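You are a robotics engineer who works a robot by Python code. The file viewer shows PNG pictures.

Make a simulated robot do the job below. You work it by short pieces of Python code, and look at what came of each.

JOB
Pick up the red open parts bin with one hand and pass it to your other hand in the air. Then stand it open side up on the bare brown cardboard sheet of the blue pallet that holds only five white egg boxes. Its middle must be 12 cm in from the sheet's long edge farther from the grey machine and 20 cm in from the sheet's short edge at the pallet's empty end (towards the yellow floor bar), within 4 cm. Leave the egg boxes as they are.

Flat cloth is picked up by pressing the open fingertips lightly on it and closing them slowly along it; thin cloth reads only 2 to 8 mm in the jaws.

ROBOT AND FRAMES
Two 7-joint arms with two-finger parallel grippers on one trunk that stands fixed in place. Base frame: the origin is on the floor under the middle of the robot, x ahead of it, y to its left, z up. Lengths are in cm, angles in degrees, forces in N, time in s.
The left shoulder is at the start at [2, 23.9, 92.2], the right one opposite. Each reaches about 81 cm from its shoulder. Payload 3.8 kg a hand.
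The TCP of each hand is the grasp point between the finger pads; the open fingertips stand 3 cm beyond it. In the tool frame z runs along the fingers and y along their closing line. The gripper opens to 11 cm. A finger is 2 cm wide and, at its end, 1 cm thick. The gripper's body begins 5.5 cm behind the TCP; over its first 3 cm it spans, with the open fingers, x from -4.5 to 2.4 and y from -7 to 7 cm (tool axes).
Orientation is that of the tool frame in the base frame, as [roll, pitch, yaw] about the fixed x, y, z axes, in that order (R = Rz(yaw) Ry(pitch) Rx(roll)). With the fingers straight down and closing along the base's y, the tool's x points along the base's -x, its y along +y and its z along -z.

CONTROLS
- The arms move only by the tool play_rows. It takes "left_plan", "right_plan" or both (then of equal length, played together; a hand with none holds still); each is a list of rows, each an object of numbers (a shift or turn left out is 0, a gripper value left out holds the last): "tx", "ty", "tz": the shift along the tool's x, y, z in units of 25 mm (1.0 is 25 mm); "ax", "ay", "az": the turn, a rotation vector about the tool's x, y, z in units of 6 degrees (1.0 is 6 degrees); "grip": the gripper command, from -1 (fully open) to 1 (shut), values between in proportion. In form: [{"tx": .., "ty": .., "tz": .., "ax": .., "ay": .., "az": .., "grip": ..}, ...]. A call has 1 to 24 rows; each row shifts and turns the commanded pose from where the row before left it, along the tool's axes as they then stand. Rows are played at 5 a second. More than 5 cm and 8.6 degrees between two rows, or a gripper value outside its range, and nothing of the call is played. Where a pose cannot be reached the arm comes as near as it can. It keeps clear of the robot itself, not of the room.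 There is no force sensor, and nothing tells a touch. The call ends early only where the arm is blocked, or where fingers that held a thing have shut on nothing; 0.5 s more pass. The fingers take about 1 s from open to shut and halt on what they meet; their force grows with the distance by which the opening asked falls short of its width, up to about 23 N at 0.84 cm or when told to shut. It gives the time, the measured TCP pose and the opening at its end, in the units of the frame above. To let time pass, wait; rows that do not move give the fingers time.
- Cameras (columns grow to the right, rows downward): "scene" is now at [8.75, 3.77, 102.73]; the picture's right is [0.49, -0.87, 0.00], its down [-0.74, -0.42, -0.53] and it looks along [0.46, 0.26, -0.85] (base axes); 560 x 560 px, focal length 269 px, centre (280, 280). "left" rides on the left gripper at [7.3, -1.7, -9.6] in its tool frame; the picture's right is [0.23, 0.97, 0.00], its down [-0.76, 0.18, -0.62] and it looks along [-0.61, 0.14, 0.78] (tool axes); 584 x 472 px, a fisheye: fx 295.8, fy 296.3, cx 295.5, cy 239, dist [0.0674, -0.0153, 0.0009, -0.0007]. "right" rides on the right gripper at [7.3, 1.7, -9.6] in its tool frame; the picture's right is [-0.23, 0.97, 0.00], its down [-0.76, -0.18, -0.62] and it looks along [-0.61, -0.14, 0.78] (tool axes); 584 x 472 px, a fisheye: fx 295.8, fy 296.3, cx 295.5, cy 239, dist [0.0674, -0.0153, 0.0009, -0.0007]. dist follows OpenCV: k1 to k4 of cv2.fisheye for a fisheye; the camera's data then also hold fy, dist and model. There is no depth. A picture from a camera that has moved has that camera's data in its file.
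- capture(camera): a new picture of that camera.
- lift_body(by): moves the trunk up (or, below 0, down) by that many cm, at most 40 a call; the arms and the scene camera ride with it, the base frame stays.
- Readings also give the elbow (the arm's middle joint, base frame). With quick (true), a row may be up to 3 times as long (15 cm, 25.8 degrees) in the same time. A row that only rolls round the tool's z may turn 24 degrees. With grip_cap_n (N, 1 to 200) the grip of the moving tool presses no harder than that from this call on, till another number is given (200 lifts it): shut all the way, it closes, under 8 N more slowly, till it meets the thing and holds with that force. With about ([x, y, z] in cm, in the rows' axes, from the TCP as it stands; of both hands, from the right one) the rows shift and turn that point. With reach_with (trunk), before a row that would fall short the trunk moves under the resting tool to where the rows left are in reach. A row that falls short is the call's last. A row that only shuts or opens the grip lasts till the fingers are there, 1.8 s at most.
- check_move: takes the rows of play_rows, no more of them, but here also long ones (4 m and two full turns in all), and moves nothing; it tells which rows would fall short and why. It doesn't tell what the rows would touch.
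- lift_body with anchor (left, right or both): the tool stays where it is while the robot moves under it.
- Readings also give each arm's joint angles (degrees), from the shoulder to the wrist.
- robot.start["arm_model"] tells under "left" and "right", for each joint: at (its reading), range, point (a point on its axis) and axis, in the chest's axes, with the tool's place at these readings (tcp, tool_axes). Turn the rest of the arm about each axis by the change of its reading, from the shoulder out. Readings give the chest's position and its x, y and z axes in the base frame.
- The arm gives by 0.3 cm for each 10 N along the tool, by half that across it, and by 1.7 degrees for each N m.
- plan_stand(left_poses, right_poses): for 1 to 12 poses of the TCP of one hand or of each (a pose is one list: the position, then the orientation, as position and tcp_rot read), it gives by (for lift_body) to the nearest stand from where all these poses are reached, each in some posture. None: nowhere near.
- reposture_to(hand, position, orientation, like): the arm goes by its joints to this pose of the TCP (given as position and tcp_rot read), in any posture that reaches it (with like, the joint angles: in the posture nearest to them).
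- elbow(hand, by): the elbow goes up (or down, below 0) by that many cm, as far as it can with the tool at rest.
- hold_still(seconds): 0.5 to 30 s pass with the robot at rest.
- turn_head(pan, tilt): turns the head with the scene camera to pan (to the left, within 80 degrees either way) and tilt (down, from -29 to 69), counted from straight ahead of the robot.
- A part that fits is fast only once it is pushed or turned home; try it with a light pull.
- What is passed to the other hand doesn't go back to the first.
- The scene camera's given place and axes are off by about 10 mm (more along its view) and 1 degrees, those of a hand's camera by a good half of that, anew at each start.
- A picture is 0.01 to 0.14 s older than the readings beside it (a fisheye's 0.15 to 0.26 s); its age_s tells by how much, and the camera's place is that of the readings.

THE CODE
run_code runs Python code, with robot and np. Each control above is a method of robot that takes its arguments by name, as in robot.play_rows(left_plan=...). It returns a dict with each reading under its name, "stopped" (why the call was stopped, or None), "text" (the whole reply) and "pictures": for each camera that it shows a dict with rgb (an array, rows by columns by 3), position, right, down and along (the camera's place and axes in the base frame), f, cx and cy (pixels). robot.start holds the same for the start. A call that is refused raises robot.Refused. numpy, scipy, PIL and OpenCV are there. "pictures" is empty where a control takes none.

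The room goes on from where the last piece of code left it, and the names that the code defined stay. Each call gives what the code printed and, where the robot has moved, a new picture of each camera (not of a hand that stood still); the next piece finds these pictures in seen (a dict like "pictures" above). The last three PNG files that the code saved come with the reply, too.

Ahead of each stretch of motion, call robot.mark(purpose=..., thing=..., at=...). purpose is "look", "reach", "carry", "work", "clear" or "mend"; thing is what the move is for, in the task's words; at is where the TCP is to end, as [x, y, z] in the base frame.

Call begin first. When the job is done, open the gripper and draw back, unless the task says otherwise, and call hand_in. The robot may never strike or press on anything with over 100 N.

Request:
begin()

```text
The code runs in /workdir/runs/start0.
time_s: 0.0
left_position: [25.57, 38.05, 63.41]
left_tcp_rot: [179.9, 0.1, 179.9]
left_gripper_width: 10.99
left_joint angles: [-25.1, 72.3, 11.8, 135.2, 68.7, -91.6, 39.2]
left_elbow: [0.51, 54.8, 82.72]
right_position: [47.66, 3.2, 68.15]
right_tcp_rot: [-179.8, 0.0, 180.0]
right_gripper_width: 10.98
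right_joint angles: [70.8, 2.1, -70.2, 73.0, -114.4, 101.5, -115.0]
right_elbow: [32.76, -22.49, 82.39]
trunk travel left (down, up): [-1.8, 55.2]
chest position: [0.1, 0.01, 92.16]
chest axes: [[1.0, -0.0002, 0.0], [0.0002, 1.0, 0.0], [0.0, 0.0, 1.0]]
head pan, tilt: [29.5, 58.3]
at 0 s; pictures: scene, right, left
```

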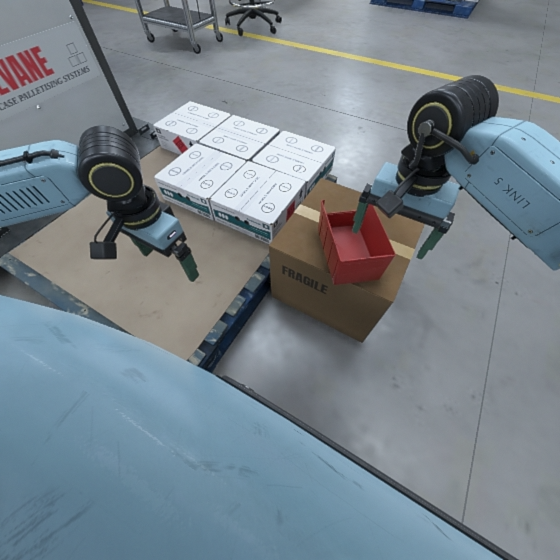

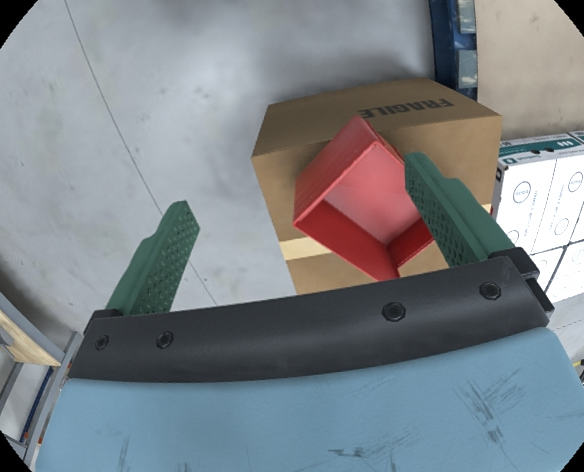

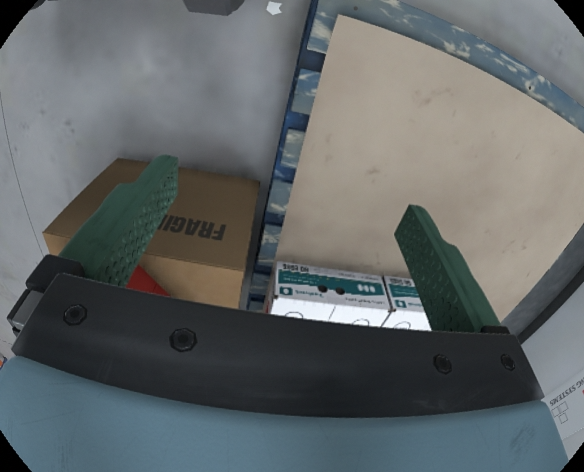

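```python
import cv2, json
from PIL import Image
s=robot.start
print(s.keys())
for k,v in s['pictures'].items():
    print(k,{a:(b if a!='rgb' else b.shape) for a,b in v.items()})
print(json.dumps(s['arm_model'],default=str))
def save(img,name,box=None,sc=2):
    if box: img=img[box[1]:box[3],box[0]:box[2]]
    Image.fromarray(img).resize((int(img.shape[1]*sc),int(img.shape[0]*sc)),Image.BICUBIC).save(name)
P0=s['pictures']
save(P0['scene']['rgb'],'a.png',(0,0,560,400),2.5)
save(P0['right']['rgb'],'b.png',(240,60,520,320),4)
save(P0['left']['rgb'],'c.png',None,2)
```

```text
dict_keys(['stopped', 'text', 'time_s', 'left_position', 'left_tcp_rot', 'left_gripper_width', 'left_joint angles', 'left_elbow', 'right_position', 'right_tcp_rot', 'right_gripper_width', 'right_joint angles', 'right_elbow', 'trunk travel left (down, up)', 'chest position', 'chest axes', 'head pan, tilt', 'pictures', 'arm_model'])
scene {'position': array([  8.75,   3.77, 102.73]), 'right': array([ 0.4926, -0.8702,  0.    ]), 'down': array([-0.7402, -0.4191, -0.5258]), 'along': array([ 0.4576,  0.259 , -0.8506]), 'f': 268.8, 'cx': 280.0, 'cy': 280.0, 'age_s': 0.022, 'rgb': (560, 560, 3)}
right {'position': array([40.55,  4.96, 77.74]), 'right': array([ 0.2286,  0.9735, -0.0011]), 'down': array([ 0.7615, -0.1781,  0.6233]), 'along': array([ 0.6066, -0.1434, -0.782 ]), 'f': 295.8, 'cx': 295.5, 'cy': 239.0, 'fy': 296.3, 'dist': array([ 0.0674, -0.0153,  0.0009, -0.0007]), 'model': 'fisheye', 'age_s': 0.183, 'rgb': (472, 584, 3)}
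left {'position': array([18.2 , 36.34, 72.77]), 'right': array([-2.275e-01,  9.737e-01,  1.000e-04]), 'down': array([0.76  , 0.1775, 0.6252]), 'along': array([ 0.6089,  0.1423, -0.7805]), 'f': 295.8, 'cx': 295.5, 'cy': 239.0, 'fy': 296.3, 'dist': array([ 0.0674, -0.0153,  0.0009, -0.0007]), 'model': 'fisheye', 'age_s': 0.187, 'rgb': (472, 584, 3)}
{"left": {"at": [-25.06, 72.33, 11.84, 135.2, 68.74, -91.59, 39.22], "range": [[-66.0, 170.0], [-23.0, 147.0], [-147.0, 147.0], [2.0, 144.0], [-164.0, 164.0], [-115.0, 115.0], [-172.0, 172.0]], "point": [[2.0, 16.98, 0.0], [2.0, 23.88, 0.0], [0.76, 33.1, -2.66], [0.72, 54.78, -9.57], [9.86, 50.88, -10.37], [25.53, 38.09, -9.81], [25.53, 38.09, -15.31]], "axis": [[0.0, -1.0, 0.0], [0.9058, 0.0, -0.4236], [0.1286, -0.9528, 0.2749], [-0.2093, -0.297, -0.9317], [-0.7743, 0.6323, -0.0277], [-0.6325, -0.7746, -0.0002], [-0.0001, -0.0002, 1.0]], "slides": [false, false, false, false, false, false, false], "tcp": [25.53, 38.09, -28.81], "tool_axes": [[-1.0, 0.0002, -0.0001], [0.0002, 1.0, 0.0002], [0.0001, 0.0002, -1.0]]}, "right": {"at": [70.79, 2.09, -70.2, 72.96, -114.39, 101.52, -114.96], "range": [[-66.0, 170.0], [-23.0, 147.0], [-147.0, 147.0], [2.0, 144.0], [-164.0, 164.0], [-115.0, 115.0], [-172.0, 172.0]], "point": [[2.0, -16.98, 0.0], [2.0, -23.88, 0.0], [11.13, -24.23, -3.18], [32.85, -22.28, -9.69], [39.34, -14.74, -8.99], [47.72, 3.24, -4.97], [47.72, 3.23, -10.47]], "axis": [[0.0, -1.0, 0.0], [-0.3291, 0.0, -0.9443], [0.9437, -0.0365, -0.3288], [0.2979, -0.3385, 0.8925], [0.4141, 0.8883, 0.1987], [-0.9063, 0.4225, 0.0002], [-0.0006, -0.0009, -1.0]], "slides": [false, false, false, false, false, false, false], "tcp": [47.71, 3.22, -23.97], "tool_axes": [[-1.0, 0.0005, 0.0006], [0.0005, 1.0, -0.0009], [-0.0006, -0.0009, -1.0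]]}}
at 0 s; pictures: a.png, b.png, c.png
```

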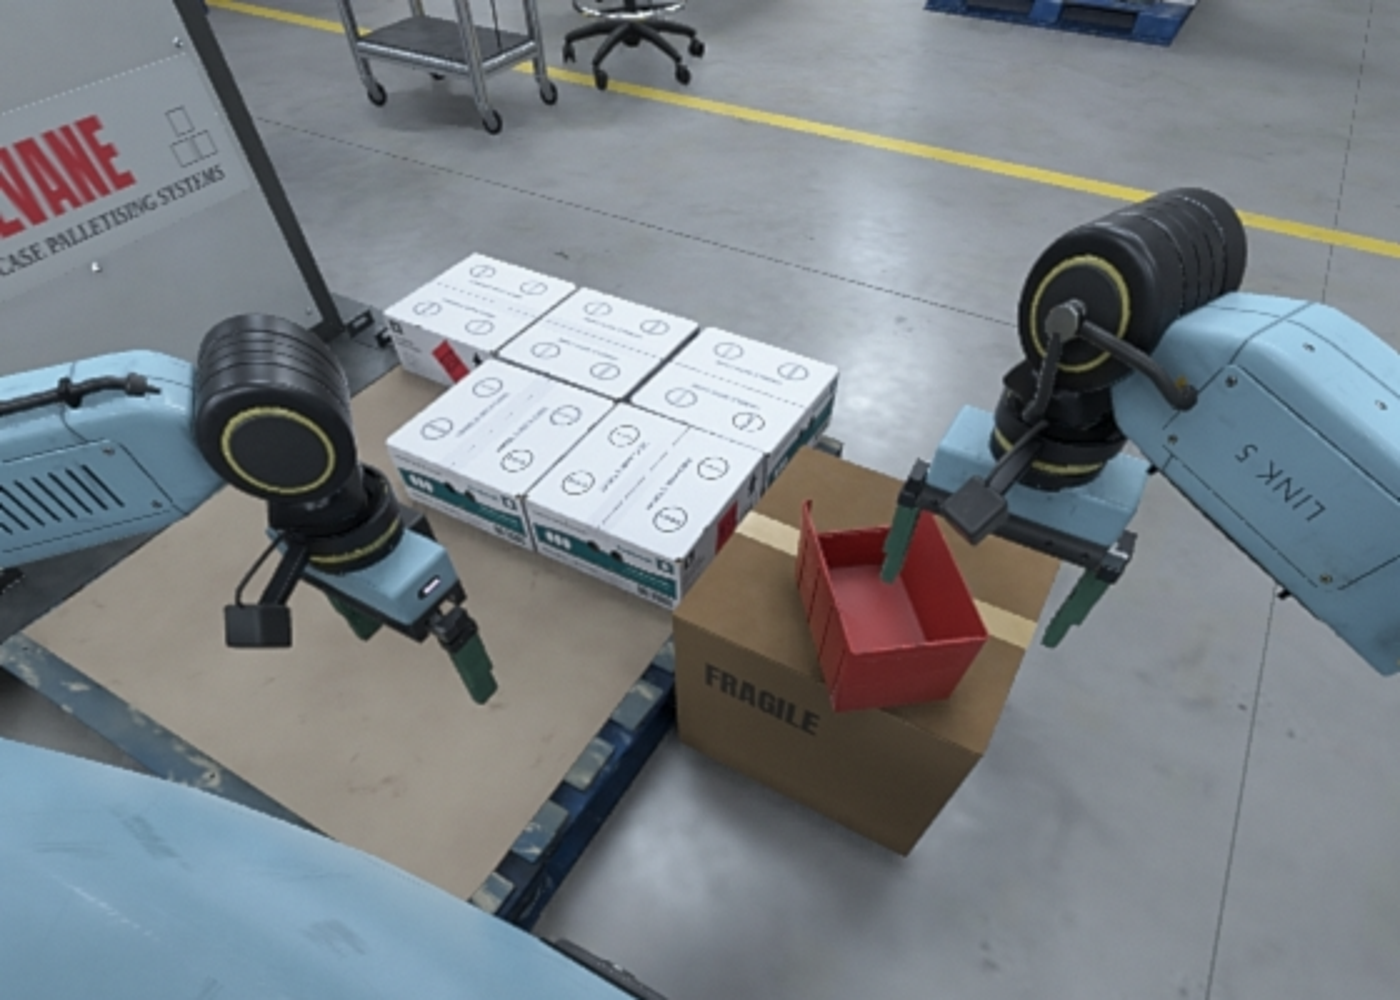

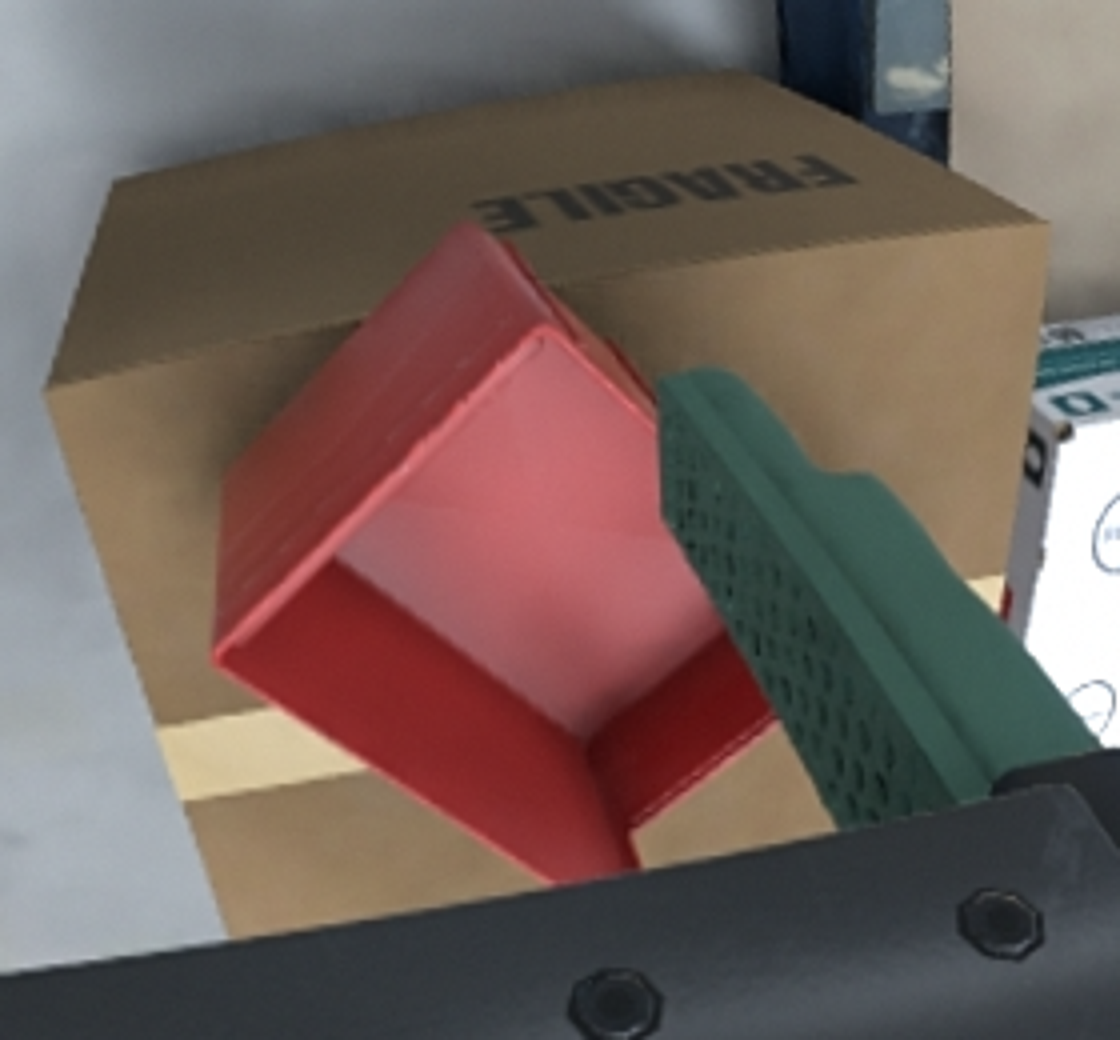

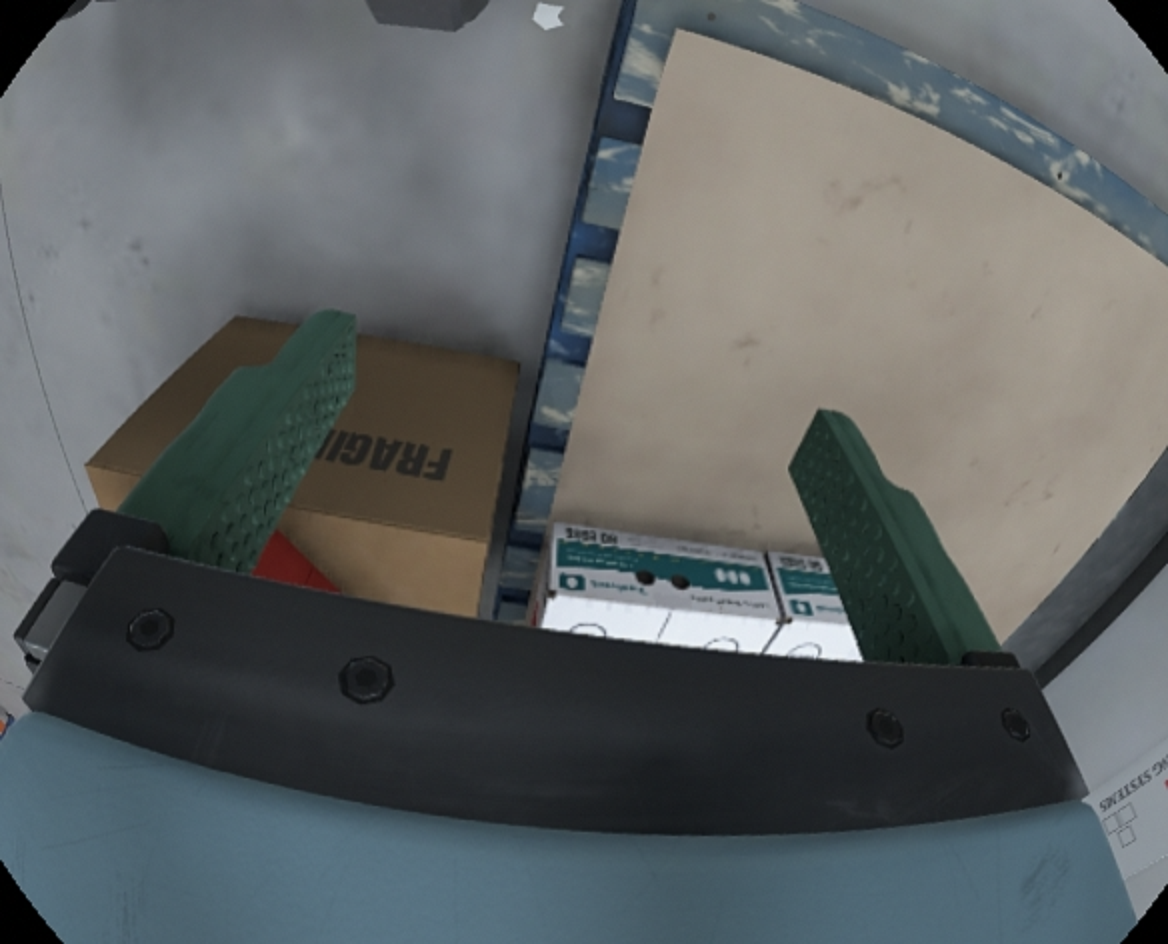

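```python
from scipy.spatial.transform import Rotation as Rot
from scipy.optimize import least_squares
np.set_printoptions(precision=2,suppress=True,linewidth=150)
def ray(c,u,v):
    if c.get('model')=='fisheye':
        x=(u-c['cx'])/c['f']; y=(v-c['cy'])/c['fy']; td=np.hypot(x,y); t=td; k=c['dist']
        for _ in range(30):
            t=td/(1+k[0]*t**2+k[1]*t**4+k[2]*t**6+k[3]*t**8)
        d=np.array([x/max(td,1e-9)*np.sin(t),y/max(td,1e-9)*np.sin(t),np.cos(t)])
    else:
        d=np.array([(u-c['cx'])/c['f'],(v-c['cy'])/c['f'],1]); d/=np.linalg.norm(d)
    return np.array(c['position'],float), d[0]*np.array(c['right'])+d[1]*np.array(c['down'])+d[2]*np.array(c['along'])
def proj(c,p):
    q=np.array(p,float)-c['position']; x,y,z=q@c['right'],q@c['down'],q@c['along']
    if c.get('model')=='fisheye':
        r=np.hypot(x,y); t=np.arctan2(r,z); k=c['dist']; td=t*(1+k[0]*t**2+k[1]*t**4+k[2]*t**6+k[3]*t**8)
        return np.array([c['cx']+c['f']*td*x/max(r,1e-9),c['cy']+c['fy']*td*y/max(r,1e-9)])
    return np.array([c['cx']+c['f']*x/z,c['cy']+c['f']*y/z])
def onz(c,u,v,z):
    o,d=ray(c,u,v); return o+d*(z-o[2])/d[2]
def tri(*obs):
    A=np.zeros((3,3));b=np.zeros(3);rs=[]
    for c,u,v in obs:
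        o,d=ray(c,u,v);M=np.eye(3)-np.outer(d,d);A+=M;b+=M@o;rs.append((o,M))
    p=np.linalg.solve(A,b)
    return p,[round(float(np.linalg.norm(M@(p-o))),2) for o,M in rs]
S0,R0,L0=P0['scene'],P0['right'],P0['left']
def sc(x,y): return (S0,x/2.5,y/2.5)
def rc(x,y): return (R0,240+x/4,60+y/4)
def lc(x,y): return (L0,x/2,y/2)
print('box top near-left',tri(sc(675,613),rc(1048,222),lc(488,543)))
print('box top near-right',tri(sc(983,755),rc(47,388),lc(86,465)))
print('box bot near-right',tri(sc(905,856),rc(113,183),lc(237,317)))
print('box bot near-left',tri(sc(680,738),rc(737,70),lc(520,362)))
print('bin top near-left',tri(sc(851,652),rc(545,328)))
print('bin top near-right',tri(sc(987,636),rc(216,658)))
print('bin bot near-left',tri(sc(836,712),rc(470,220)))
print('bin bot near-right',tri(sc(946,699),rc(224,475)))
print('egg box top corner',tri(sc(679,564),lc(551,594),rc(1050,428)))
print('egg box bot corner',tri(sc(676,608),lc(553,524)))
print('egg box mid bot',tri(sc(533,551),lc(768,551)))
print('egg box mid top',tri(sc(524,497),lc(783,622)))
for z in (13,14.5,16):
    print(z,'corner',onz(*lc(677,29),z),'long edge',onz(*lc(600,320),z),onz(*lc(555,515),z),'short',onz(*lc(900,112),z),onz(*lc(1165,265),z))
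    print('  scene',onz(*sc(470,900),z),onz(*sc(668,640),z),'short',onz(*sc(20,633),z),onz(*sc(330,836),z),'far long',onz(*sc(395,367),z))
save(S0['rgb'],'a.png',(300,180,420,300),8)
```

```text
box top near-left (array([56.66, 35.25, 34.36]), [1.37, 0.43, 0.99])
box top near-right (array([56.24, -6.37, 34.8 ]), [1.48, 0.6, 1.12])
box bot near-right (array([56.52, -6.67, -0.51]), [1.5, 0.5, 1.33])
box bot near-left (array([56.67, 35.14, -0.53]), [1.0, 0.34, 0.83])
bin top near-left (array([54.62, 11.22, 43.04]), [0.62, 0.62])
bin top near-right (array([68.65, -2.03, 37.68]), [0.13, 0.13])
bin bot near-left (array([54.48, 10.9 , 30.81]), [0.83, 0.83])
bin bot near-right (array([66.07, -1.25, 26.35]), [0.28, 0.28])
egg box top corner (array([71.52, 43.31, 25.94]), [1.53, 1.47, 0.1])
egg box bot corner (array([70.11, 43.15, 15.91]), [0.91, 0.91])
egg box mid bot (array([70.2 , 73.94, 13.96]), [1.26, 1.26])
egg box mid top (array([70.01, 72.56, 27.21]), [1.37, 1.37])
13 corner [12.8  43.02 13.  ] long edge [43.28 43.2  13.  ] [72.24 43.92 13.  ] short [12.86 66.44 13.  ] [ 12.29 113.19  13.  ]
  scene [14.87 42.27 13.  ] [64.6  41.49 13.  ] short [ 12.45 136.58  13.  ] [12.18 65.02 13.  ] far long [100.12 134.8   13.  ]
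14.5 corner [12.94 42.85 14.5 ] long edge [42.65 43.03 14.5 ] [70.88 43.73 14.5 ] short [12.99 65.68 14.5 ] [ 12.44 111.26  14.5 ]
  scene [14.77 41.63 14.5 ] [63.67 40.86 14.5 ] short [ 12.39 134.36  14.5 ] [12.12 64.   14.5 ] far long [ 98.59 132.61  14.5 ]
16 corner [13.07 42.69 16.  ] long edge [42.02 42.86 16.  ] [69.53 43.54 16.  ] short [13.12 64.93 16.  ] [ 12.58 109.34  16.  ]
  scene [14.67 40.98 16.  ] [62.73 40.23 16.  ] short [ 12.33 132.14  16.  ] [12.06 62.98 16.  ] far long [ 97.06 130.42  16.  ]
at 0 s; pictures: a.png
```

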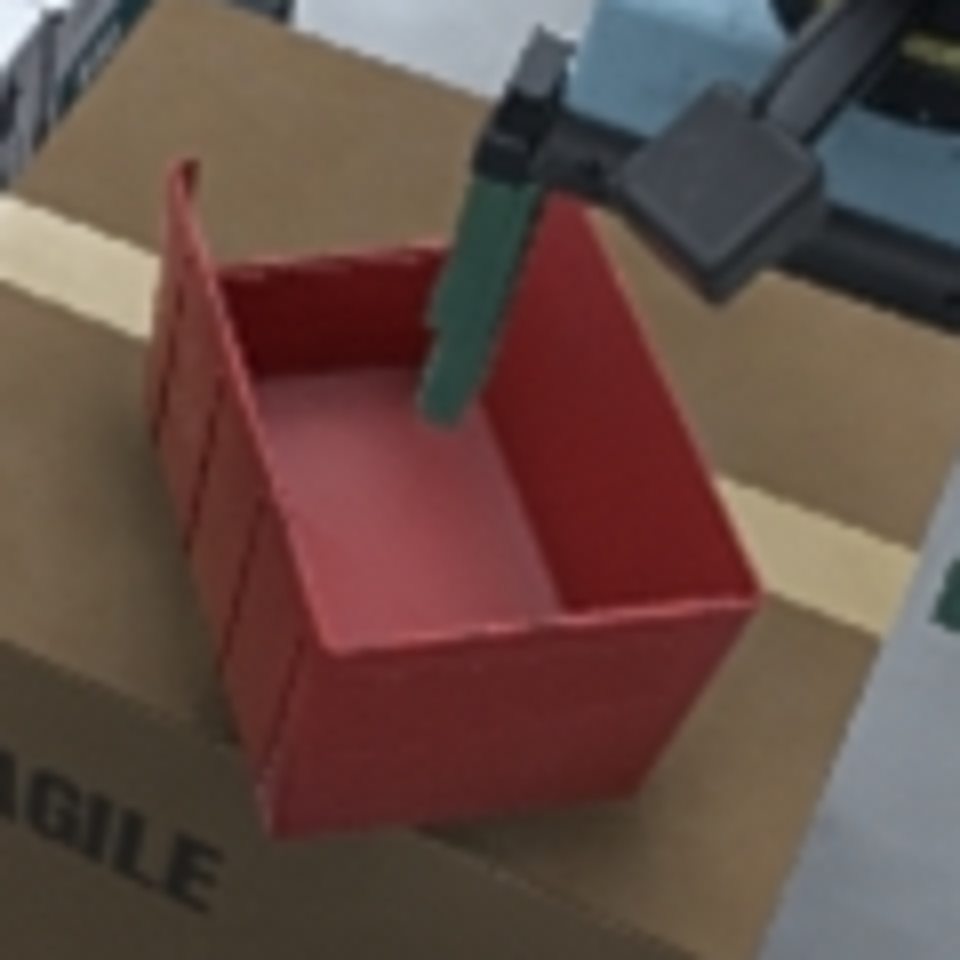

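```python
def avg(cam,n=5):
    L=[robot.capture(camera=cam)['pictures'][cam] for _ in range(n)]
    c=dict(L[-1]); c['rgb']=np.mean([l['rgb'] for l in L],0).round().astype(np.uint8); return c
S0=avg('scene');R0=avg('right');L0=avg('left')
from PIL import ImageDraw
def grid(c,name,box,s=6,step=10,pts=None,lines=None,gain=1.0):
    img=np.clip(c['rgb'][box[1]:box[3],box[0]:box[2]].astype(float)*gain,0,255).astype(np.uint8)
    im=Image.fromarray(img).resize((int(img.shape[1]*s),int(img.shape[0]*s)),Image.BICUBIC)
    d=ImageDraw.Draw(im)
    for x in range((box[0]//step+1)*step,box[2],step):
        d.line([((x-box[0])*s,0),((x-box[0])*s,8)],fill=(255,255,0)); d.text(((x-box[0])*s+2,8),str(x),fill=(255,255,0))
    for y in range((box[1]//step+1)*step,box[3],step):
        d.line([(0,(y-box[1])*s),(8,(y-box[1])*s)],fill=(255,255,0)); d.text((10,(y-box[1])*s-5),str(y),fill=(255,255,0))
    for p in (pts if pts is not None else []):
        u,v=(proj(c,p)-box[:2])*s; d.ellipse([u-3,v-3,u+3,v+3],outline=(0,255,255))
    for a,b in (lines or []):
        q=[tuple((proj(c,np.array(a)*(1-t)+np.array(b)*t)-box[:2])*s) for t in np.linspace(0,1,20)]
        d.line(q,fill=(0,255,255))
    im.save(name)
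print(S0['position'],S0['along'],R0['position'],L0['position'])
tips=[]
for h in ('left','right'):
    p=np.array(s[h+'_position']);R=Rot.from_euler('xyz',s[h+'_tcp_rot'],degrees=True).as_matrix()
    for sy in (-1,1):
        for x in (-1,1):
            for y in (5.5,6.5): tips.append(p+R@[x,sy*y,3])
grid(S0,'a.png',(260,160,460,360),6,pts=tips)
grid(S0,'b.png',(110,160,310,380),5.5,pts=tips)
grid(R0,'c.png',(120,0,584,330),3,step=20,pts=tips[8:])
```

```text
[  8.75   3.77 102.73] [ 0.46  0.26 -0.85] [40.55  4.96 77.74] [18.2  36.34 72.77]
at 0 s; pictures: a.png, b.png, c.png
```

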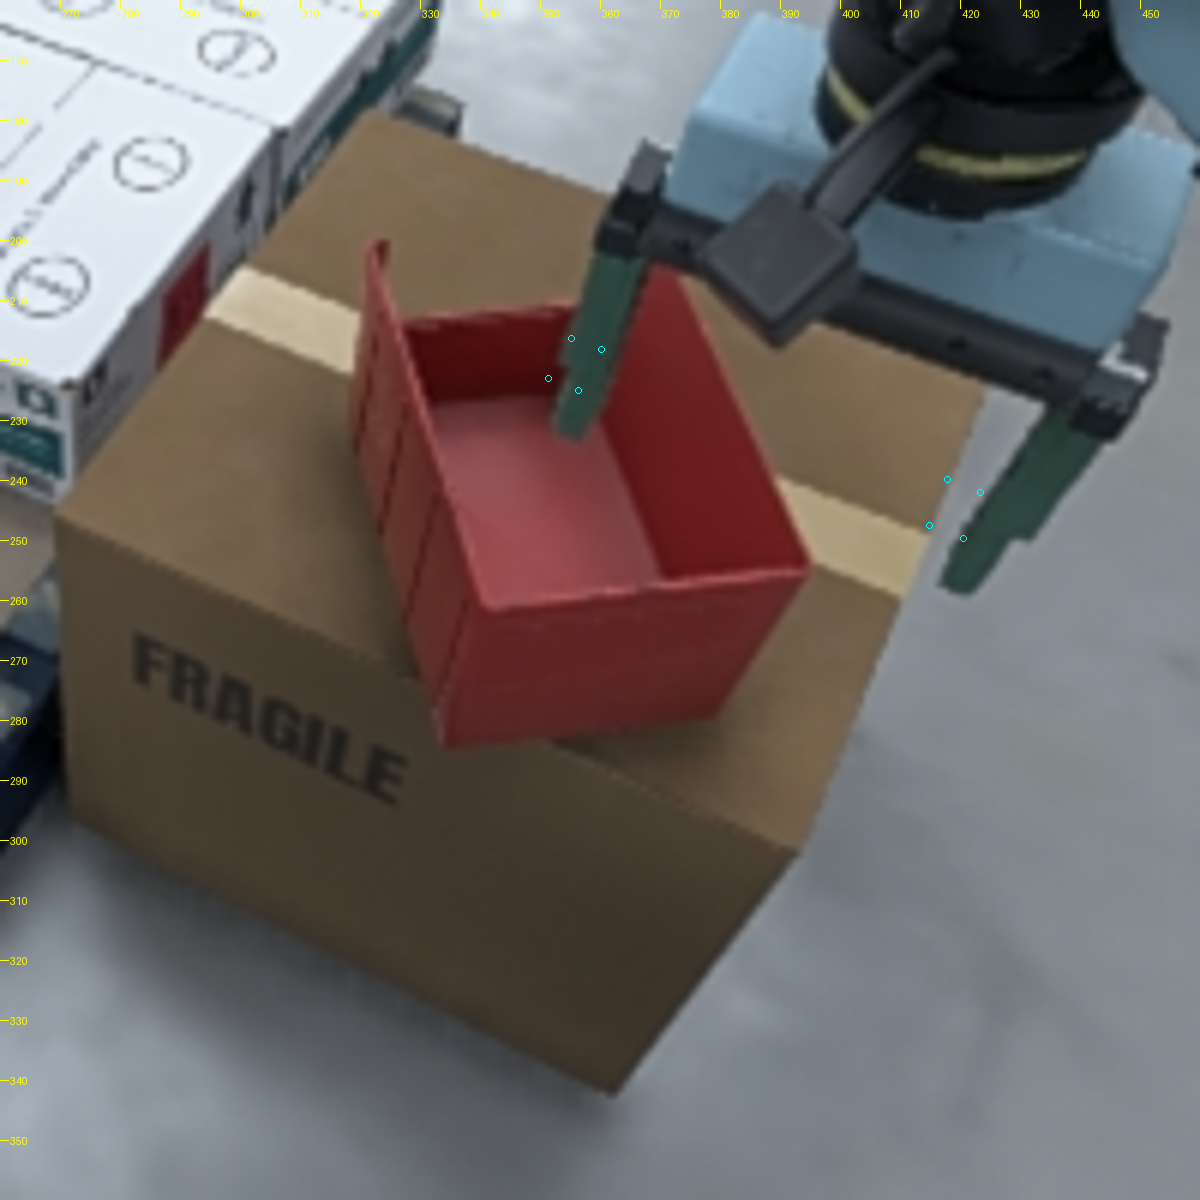

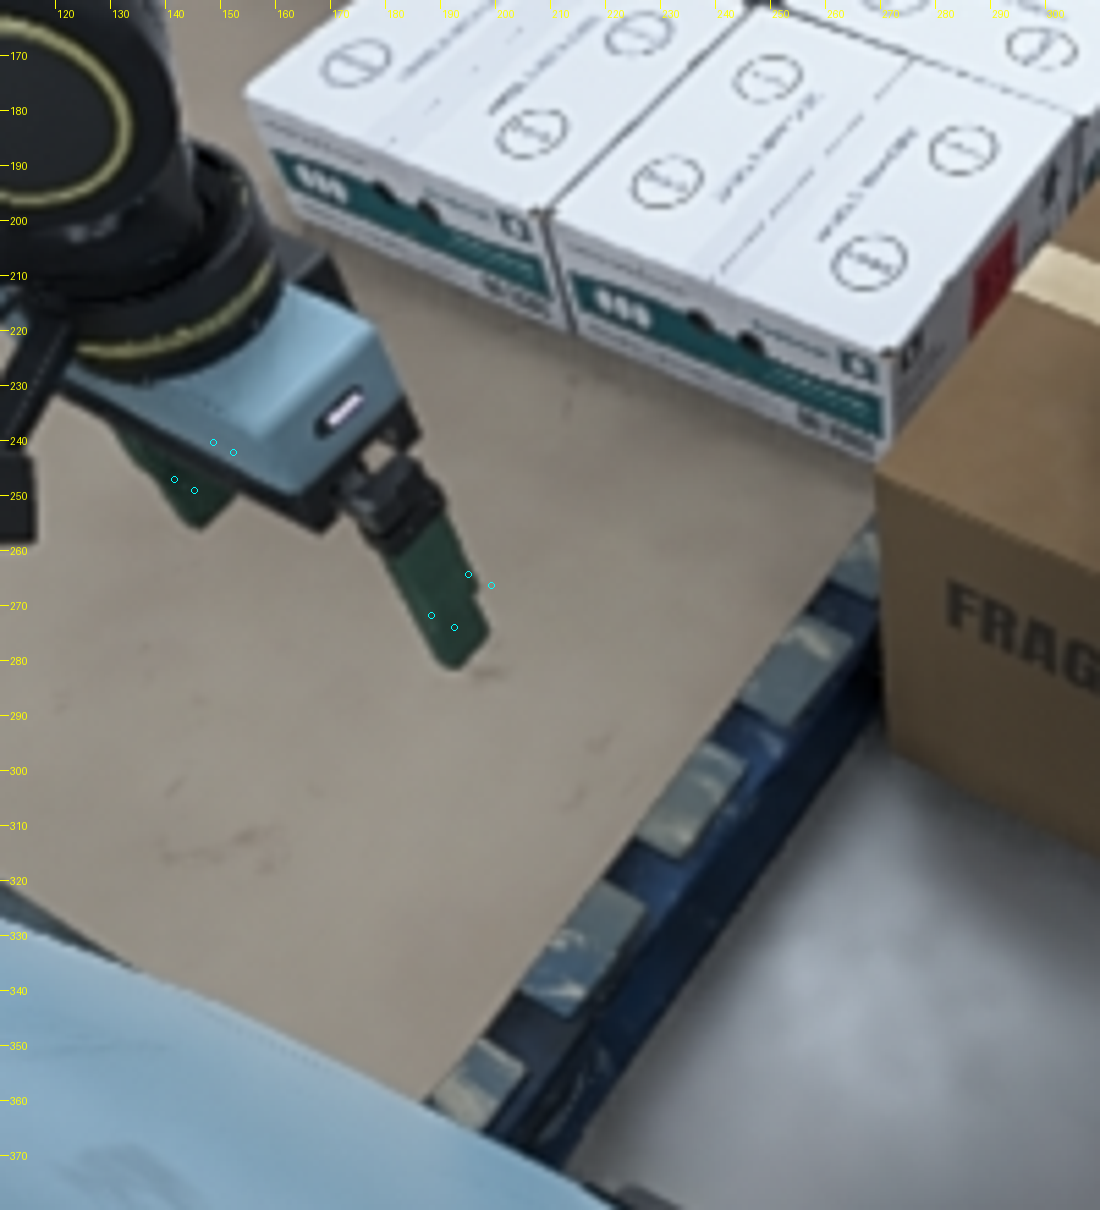

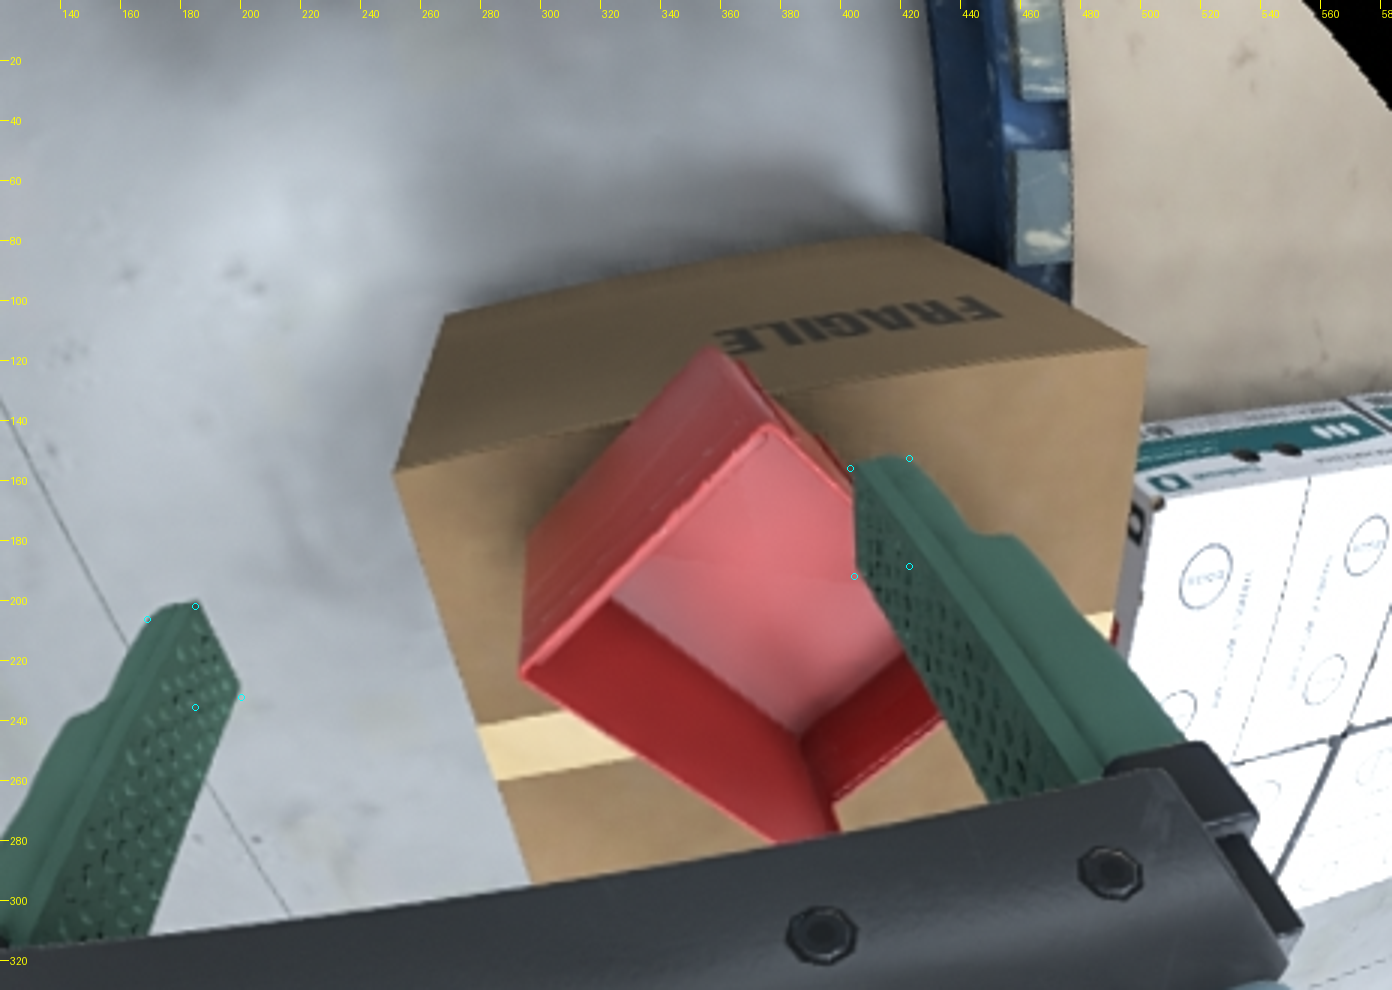

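```python
def corr(c,x):
    # x: shift (3) and rotvec deg (3) in camera axes
    B=np.array([c['right'],c['down'],c['along']],float).T
    U,_,Vt=np.linalg.svd(B);B=U@Vt
    B2=B@Rot.from_rotvec(np.radians(x[3:6])).as_matrix()
    d=dict(c); d['position']=np.array(c['position'])+B@x[:3]; d['right'],d['down'],d['along']=B2.T; return d
A=lambda x,y:('s',260+x/6,160+y/6)
Bb=lambda x,y:('s',110+x/5.5,160+y/5.5)
C=lambda x,y:('r',120+x/3,y/3)
Lc=lambda x,y:('l',x/2,y/2)
def pose(r,h): return np.array(r[h+'_position'],float),Rot.from_euler('xyz',r[h+'_tcp_rot'],degrees=True).as_matrix()
pl,Rl=pose(s,'left');pr,Rr=pose(s,'right')
known=[(pr+Rr@[1,6,3],A(568,440)),(pr+Rr@[1,-6,3],A(954,592)),(pl+Rl@[1,-6.4,3],Bb(457,671)),(pl+Rl@[-1,-6.4,3],Bb(491,632)),(pl+Rl@[1,5.5,3],Bb(201,531)),
 (pr+Rr@[1,5.5,3],C(853,463)),(pr+Rr@[-1,5.5,3],C(856,570)),(pr+Rr@[1,-5.5,3],C(197,599)),(pr+Rr@[-1,-5.5,3],C(242,687)),
 (pl+Rl@[1,5.5,3],Lc(818,409)),(pl+Rl@[-1,5.5,3],Lc(788,468)),(pl+Rl@[1,-5.5,3],Lc(356,315)),(pl+Rl@[-1,-5.5,3],Lc(355,388))]
free={'eggtop':[Bb(886,354),Lc(551,594),C(1158,504)],'eggmidtop':[Bb(543,212),Lc(783,622)],'eggmidbot':[Bb(573,337),Lc(768,551),C(1345,399)],
 'hole1':[Bb(752,343),Lc(645,577),C(1246,456)],'hole2':[Bb(700,320),Lc(680,582),C(1288,450)],
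 'board3':[Bb(790,728),Lc(562,331),C(1019,99)] ,'stain':[Bb(485,673),Lc(746,343),C(1244,57)],'stain2':[Bb(598,741),Lc(657,274)],'stain3':[Bb(245,836),Lc(853,202)],
 'b2a':[Bb(678,860),Lc(572,257)],'b1a':[Bb(570,1018),Lc(598,137)],'b1b':[Bb(647,903),Lc(583,221)],'b0b':[Bb(526,1068),Lc(614,97)]}
del free['board3']
free['b2b']=[Bb(747,765),Lc(562,331)]
names=list(free)
cams={'s':S0,'r':R0,'l':L0}
x0=np.r_[np.zeros(18),[56.5,35.2,56.3,-6.4,34.6],[53.5,10.7,-45,14,22,11],np.concatenate([tri(*[(cams[o[0]],o[1],o[2]) for o in free[n]])[0] for n in names])]
def binpts(b,z0):
    o=np.array([b[0],b[1],z0]);a=np.radians(b[2]);u=np.array([np.cos(a),np.sin(a),0]);v=np.array([-np.sin(a),np.cos(a),0]);w=np.array([0,0,1.])
    return lambda i,j,k:o+u*b[3]*i+v*b[4]*j+w*b[5]*k
def linedist(c,a,b,u,v):
    o,d=ray(c,u,v);n=np.cross(a-o,b-o);n/=np.linalg.norm(n);return (n@d)*c['f']
def res(x,show=False):
    cc={'s':corr(S0,x[:6]),'r':corr(R0,x[6:12]),'l':corr(L0,x[12:18])}
    r=list(x[:6]/[.7,.7,1.2,.8,.8,.8])+list(x[6:12]/[.4,.4,.6,.45,.45,.45])+list(x[12:18]/[.4,.4,.6,.45,.45,.45])
    def ob(p,o,w=1,n=''):
        e=proj(cc[o[0]],p)-o[1:]; r.extend(e*w/0.7)
        if show: print(n,o[0],p,e)
    for p,o in known: ob(p,o,.6,'tip')
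    bx=x[18:23]
    for o in (A(54,511),C(1147,346),Lc(488,543)): ob(np.r_[bx[0],bx[1],bx[4]],o,1,'box')
    for o in (A(800,853),C(394,470),Lc(86,465)): ob(np.r_[bx[2],bx[3],bx[4]],o,1,'box')
    for o in (A(68,812),C(918,232),Lc(520,362)): ob(np.r_[bx[0],bx[1],0],o,.7,'box')
    for o in (A(613,1098),C(444,315),Lc(237,317)): ob(np.r_[bx[2],bx[3],0],o,1,'box')
    f=binpts(x[23:29],bx[4])
    for o in (A(487,610),C(769,425)): ob(f(0,0,1),o,1,'bin')
    for o in (A(813,572),C(519,673)): ob(f(1,0,1),o,1,'bin')
    for o in (A(442,750),C(711,343)): ob(f(0,0,0),o,1,'bin')
    for o in (A(716,717),C(527,535)): ob(f(1,0,0),o,1,'bin')
    ob(f(0,1,0),A(349,410),.3,'bin')
    ob(f(.98,.985,0.03),C(797,737),.7,'bin')
    for o in (A(683,280),C(770,843)): r.append(linedist(cc[o[0]],f(1,0,1),f(1,1,1),o[1],o[2])/.7)
    for o in (A(370,255),): r.append(linedist(cc[o[0]],f(0,0,1),f(0,1,1),o[1],o[2])/.7)
    for i,n in enumerate(names):
        for o in free[n]: ob(x[29+3*i:32+3*i],o,.8,n)
    return np.array(r)
sol=least_squares(res,x0,loss='soft_l1');X=sol.x
res(X,True);print(X[:18].reshape(3,6),X[18:23],X[23:29])
CX={'scene':X[:6],'right':X[6:12],'left':X[12:18]}
S1,R1,L1=corr(S0,CX['scene']),corr(R0,CX['right']),corr(L0,CX['left'])
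f=binpts(X[23:29],X[22])
def edges(f): return [(f(i,j,0),f(i,j,1)) for i in (0,1) for j in (0,1)]+[(f(i,0,k),f(i,1,k)) for i in (0,1) for k in (0,1)]+[(f(0,j,k),f(1,j,k)) for j in (0,1) for k in (0,1)]
grid(S1,'a.png',(300,180,420,300),8,lines=edges(f));grid(R1,'b.png',(270,100,480,310),5,lines=edges(f))
```

```text
tip s [46.66  9.19 65.13] [ 0.27 -0.17]
tip s [46.66 -2.81 65.17] [-0.05 -0.08]
tip s [24.56 31.66 60.4 ] [-0.28  0.21]
tip s [26.56 31.65 60.4 ] [ 0.33 -0.42]
tip s [24.58 43.56 60.42] [-0.25  0.2 ]
tip r [46.66  8.69 65.13] [-0.3  -0.59]
tip r [48.66  8.69 65.13] [-0.13  0.03]
tip r [46.66 -2.31 65.17] [ 0.02 -0.21]
tip r [48.66 -2.31 65.17] [0.26 0.67]
tip l [24.58 43.56 60.42] [ 0.33 -1.3 ]
tip l [26.58 43.55 60.42] [-0.66  1.06]
tip l [24.57 32.56 60.4 ] [ 0.13 -0.43]
tip l [26.57 32.55 60.4 ] [0.25 1.4 ]
box s [56.94 35.69 34.64] [-0.26  0.24]
box r [56.94 35.69 34.64] [0.28 0.3 ]
box l [56.94 35.69 34.64] [-0.4  -0.22]
box s [56.82 -6.09 34.64] [-0.22  0.07]
box r [56.82 -6.09 34.64] [-0.48  0.24]
box l [56.82 -6.09 34.64] [ 0.17 -0.24]
box s [56.94 35.69  0.  ] [0.25 0.8 ]
box r [56.94 35.69  0.  ] [-0.08 -0.06]
box l [56.94 35.69  0.  ] [0.78 0.47]
box s [56.82 -6.09  0.  ] [-0.19 -0.38]
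box r [56.82 -6.09  0.  ] [ 0.6  -0.04]
box l [56.82 -6.09  0.  ] [-0.31 -0.09]
bin s [53.43 11.05 46.98] [ 0.21 -0.72]
bin r [53.43 11.05 46.98] [0.26 0.36]
bin s [62.3  -0.43 46.98] [-0.36 -0.4 ]
bin r [62.3  -0.43 46.98] [ 0.51 -0.28]
bin s [53.43 11.05 34.64] [-0.28  0.46]
bin r [53.43 11.05 34.64] [-0.28 -1.62]
bin s [62.3  -0.43 34.64] [0.98 0.4 ]
bin r [62.3  -0.43 34.64] [-1.65  1.14]
bin s [71.56 25.05 34.64] [-0.76  0.35]
bin r [79.98 13.59 35.01] [-0.68  1.12]
eggtop s [71.81 43.81 26.72] [0.37 0.07]
eggtop l [71.81 43.81 26.72] [0.13 0.11]
eggtop r [71.81 43.81 26.72] [ 0.04 -0.12]
eggmidtop s [70.83 73.34 27.36] [-0.01 -0.01]
eggmidtop l [70.83 73.34 27.36] [-0.01 -0.01]
eggmidbot s [70.91 74.31 14.32] [-0.59 -0.96]
eggmidbot l [70.91 74.31 14.32] [-0.22 -0.06]
eggmidbot r [70.91 74.31 14.32] [-0.32 -0.18]
hole1 s [71.32 55.48 22.25] [0.08 0.09]
hole1 l [71.32 55.48 22.25] [0.09 0.16]
hole1 r [71.32 55.48 22.25] [-0.06 -0.09]
hole2 s [71.25 60.1  22.29] [0.16 0.24]
hole2 l [71.25 60.1  22.29] [0.05 0.01]
hole2 r [71.25 60.1  22.29] [0.12 0.07]
stain s [41.49 59.2  14.2 ] [ 0.25 -0.02]
stain l [41.49 59.2  14.2 ] [-0.03 -0.34]
stain r [41.49 59.2  14.2 ] [0.28 0.18]
stain2 s [38.38 48.74  8.34] [-0.55 12.64]
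stain2 l [38.38 48.74  8.34] [-0.12  0.73]
stain3 s [23.51 64.34 15.05] [ 0.31 -0.19]
stain3 l [23.51 64.34 15.05] [ 0.14 -0.16]
b2a s [36.33 38.82 14.93] [ 0.15 -0.29]
b2a l [36.33 38.82 14.93] [ 0.03 -0.17]
b1a s [24.5  38.77 14.04] [ 0.21 -0.22]
b1a l [24.5  38.77 14.04] [ 0.07 -0.16]
b1b s [32.86 39.15 13.97] [-0.23  0.37]
b1b l [32.86 39.15 13.97] [-0.06  0.23]
b0b s [20.6  39.36 13.63] [-0.06  0.05]
b0b l [20.6  39.36 13.63] [-0.02  0.04]
b2b s [45.11 39.5  13.34] [ 0.16 -0.51]
b2b l [45.11 39.5  13.34] [ 0.01 -0.28]
[[ 0.11 -1.3   0.07  0.4  -0.25 -0.35]
 [-0.05  0.04  0.   -0.34  0.1  -0.12]
 [ 0.05  0.19  0.78  0.42 -0.13  0.61]] [56.94 35.69 56.82 -6.09 34.64] [ 53.43  11.05 -52.32  14.5   22.91  12.34]
at 0 s; pictures: a.png, b.png
```

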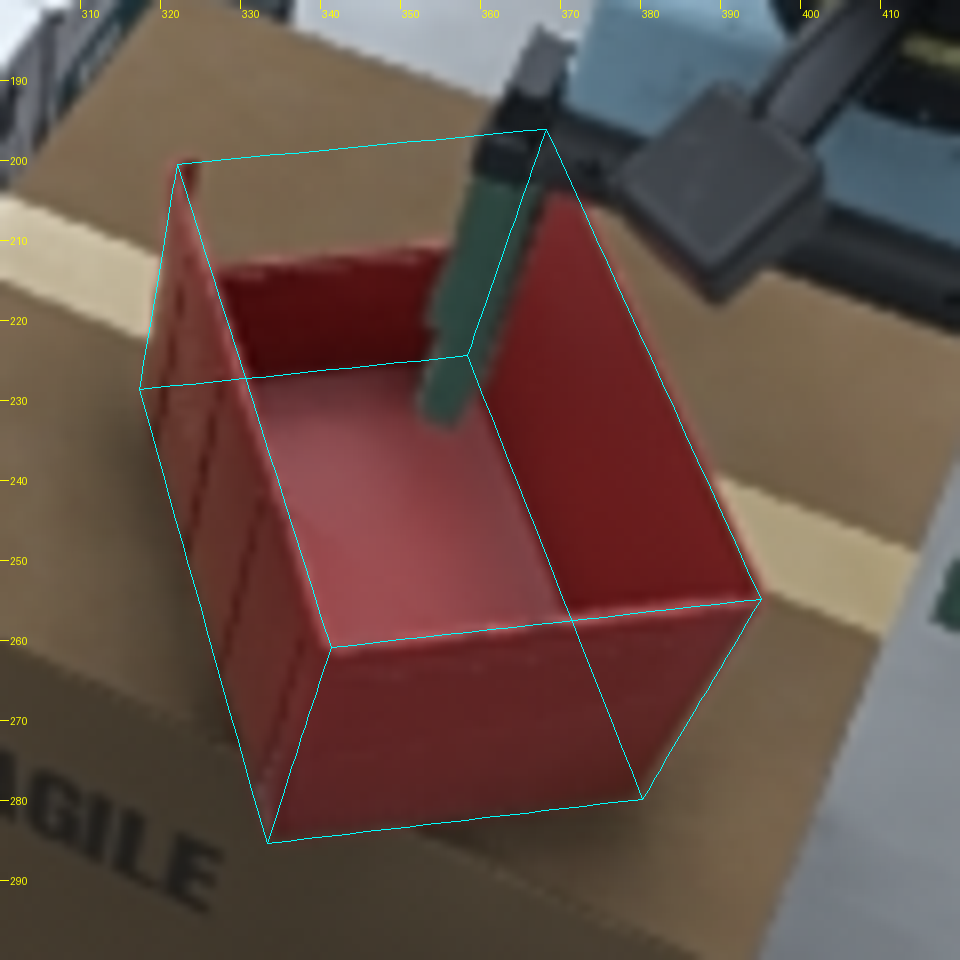

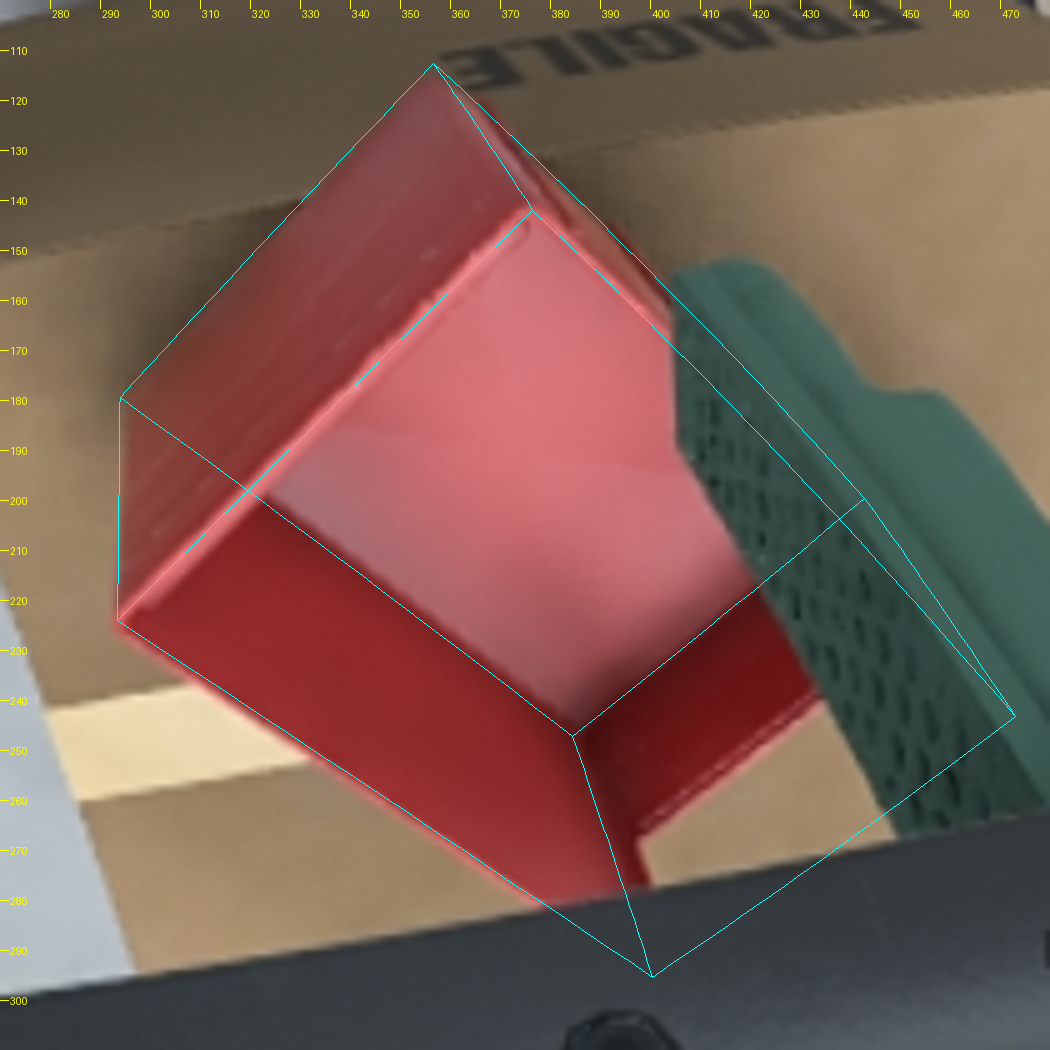

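```python
AM=s['arm_model']
def fk(h,q,chest=np.array([0.1,0.01,92.16]),allp=False):
    m=AM[h];R=np.eye(3);t=np.zeros(3);pts=[]
    for i in range(7):
        a=np.array(m['axis'][i]);a/=np.linalg.norm(a);p=np.array(m['point'][i])
        pts.append(R@p+t+chest)
        Ri=Rot.from_rotvec(a*np.radians(q[i]-m['at'][i])).as_matrix()
        t=t+R@(p-Ri@p);R=R@Ri
    out=(R@np.array(m['tcp'])+t+chest,R@np.array(m['tool_axes']).T)
    return out+(pts,) if allp else out
for e in (2,5,10,15,20,25,30,40):
    q=list(AM['right']['at']);q[3]=e;_,_,pts=fk('right',q,allp=True);print(e,round(np.linalg.norm(pts[5]-pts[1]),2),end='; ')
print()
b=X[23:29];z0=X[22];a=np.radians(b[2]);U=np.array([np.cos(a),np.sin(a),0]);V=np.array([-np.sin(a),np.cos(a),0]);W=np.array([0,0,1.])
Bo=np.array([b[0],b[1],z0]);BR=np.c_[U,V,W];BW,BL,BH=b[3:6]
# ribs on left wall
for px in [(468,607),(441,700),(437,478),(404,608),(407,395),(379,535),(379,335),(358,462)]:
    o,d=ray(S1,*A(*px)[1:]);t=((Bo-o)@U)/(d@U);print('rib',BR.T@(o+t*d-Bo))
zs=14.5
print('corner',onz(L1,677/2,29/2,zs),'long',[onz(L1,x/2,y/2,zs) for x,y in [(652,108),(613,262),(586,366),(563,452)]],[onz(S1,*Bb(x,y)[1:],zs) for x,y in [(424,1100),(633,832),(735,697),(872,516)]],onz(R1,*C(1070,150)[1:],zs))
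print('short',[onz(L1,x/2,y/2,zs) for x,y in [(900,112),(1165,265)]],[onz(S1,x/2.5,y/2.5,zs) for x,y in [(20,633),(330,836)]])
def graspR(v0,d,th):
    t=np.radians(th);z=V*np.sin(t)-W*np.cos(t);y=-U;x=np.cross(y,z)
    return Bo+U*0.15+V*v0+W*(BH-d),np.c_[x,y,z]
def eul(R): return Rot.from_matrix(R).as_euler('xyz',degrees=True)
def row(p0,R0_,p1,R1_,g=None):
    t=R0_.T@(p1-p0)/2.5;a=np.degrees(Rot.from_matrix(R0_.T@R1_).as_rotvec())/6
    r=dict(tx=float(t[0]),ty=float(t[1]),tz=float(t[2]),ax=float(a[0]),ay=float(a[1]),az=float(a[2]))
    if g is not None:r['grip']=float(g)
    return r
for v0,d,th in [(3,.5,45),(4,1,45),(4,1,50),(4.5,1.2,45),(4.5,1.2,50),(5,1,55),(5,1.5,50),(5.5,1,55)]:
    p,R=graspR(v0,d,th);w=p-19*R[:,2]
    print(v0,d,th,p,eul(R),'dist',np.linalg.norm(w-[2.1,-23.87,92.16]).round(2),np.linalg.norm(w-[2.1,-23.87,90.36]).round(2),'back edge in tool',R.T@(Bo+V*.4+W*BH-p))
    print('   ',robot.check_move(right_plan=[row(pr,Rr,p,R)])['text'])
```

```text
2 62.1; 5 62.2; 10 62.28; 15 62.25; 20 62.09; 25 61.82; 30 61.43; 40 60.29; 
rib [0.   1.73 9.9 ]
rib [0.   1.56 2.43]
rib [ 0.    8.39 11.04]
rib [0.   8.41 0.74]
rib [ 0.   14.16 10.52]
rib [-0.   13.89 -0.  ]
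rib [-0.   19.59  9.23]
rib [-0.   19.2  -0.08]
corner [13.17 43.23 14.5 ] long [array([20.73, 42.88, 14.5 ]), array([36.13, 42.93, 14.5 ]), array([48.19, 42.82, 14.5 ]), array([60.09, 42.58, 14.5 ])] [array([15.95, 43.09, 14.5 ]), array([36.51, 42.72, 14.5 ]), array([48.5, 42.7, 14.5]), array([66.87, 42.65, 14.5 ])] [48.75 42.47 14.5 ]
short [array([13.44, 65.92, 14.5 ]), array([ 13.32, 111.42,  14.5 ])] [array([ 13.01, 136.9 ,  14.5 ]), array([13.26, 65.44, 14.5 ])]
3 0.5 45 [55.9  12.76 46.48] [ 180.     45.   -142.32] dist 60.91 59.98 back edge in tool [ 1.48  0.15 -2.19]
    every row is in reach
4 1 45 [56.69 13.37 45.98] [ 180.     45.   -142.32] dist 62.02 61.09 back edge in tool [ 1.84  0.15 -3.25]
    right hand would fall short: row 1 (row 1: the arm would meet the robot's body; short by 0.3 cm and 1.0 degrees; no clear posture reaches the last pose from here; with reach_with the robot looks for a place from which the rows are in reach)
4 1 50 [56.69 13.37 45.98] [ 180.     50.   -142.32] dist 61.74 60.77 back edge in tool [ 1.55  0.15 -3.4 ]
    every row is in reach
4.5 1.2 45 [57.08 13.68 45.78] [ 180.     45.   -142.32] dist 62.55 61.62 back edge in tool [ 2.05  0.15 -3.75]
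    right hand would fall short: row 1 (row 1: the arm would meet the robot's body; short by 1.1 cm and 2.0 degrees; no clear posture reaches the last pose from here; with reach_with the robot looks for a place from which the rows are in reach)
4.5 1.2 50 [57.08 13.68 45.78] [ 180.     50.   -142.32] dist 62.27 61.3 back edge in tool [ 1.72  0.15 -3.91]
    right hand would fall short: row 1 (row 1: the arm would meet the robot's body; short by 0.4 cm and 1.0 degrees; no clear posture reaches the last pose from here; with reach_with the robot looks for a place from which the rows are in reach)
5 1 55 [57.48 13.98 45.98] [ 180.     55.   -142.32] dist 62.47 61.47 back edge in tool [ 1.82  0.15 -4.34]
    right hand would fall short: row 1 (row 1: the arm is stretched; short by 0.7 cm and 2.0 degrees; no clear posture reaches the last pose from here; with reach_with the robot looks for a place from which the rows are in reach)
5 1.5 50 [57.48 13.98 45.48] [ 180.     50.   -142.32] dist 62.85 61.88 back edge in tool [ 1.81  0.15 -4.49]
    right hand would fall short: row 1 (row 1: the arm is stretched; short by 1.1 cm and 3.0 degrees; no clear posture reaches the last pose from here; with reach_with the robot looks for a place from which the rows are in reach)
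5.5 1 55 [57.88 14.29 45.98] [ 180.     55.   -142.32] dist 62.88 61.89 back edge in tool [ 2.11  0.15 -4.75]
    right hand would fall short: row 1 (row 1: the arm is stretched; short by 1.1 cm and 3.0 degrees; no clear posture reaches the last pose from here; with reach_with the robot looks for a place from which the rows are in reach)
at 0 s; pictures: scene
```

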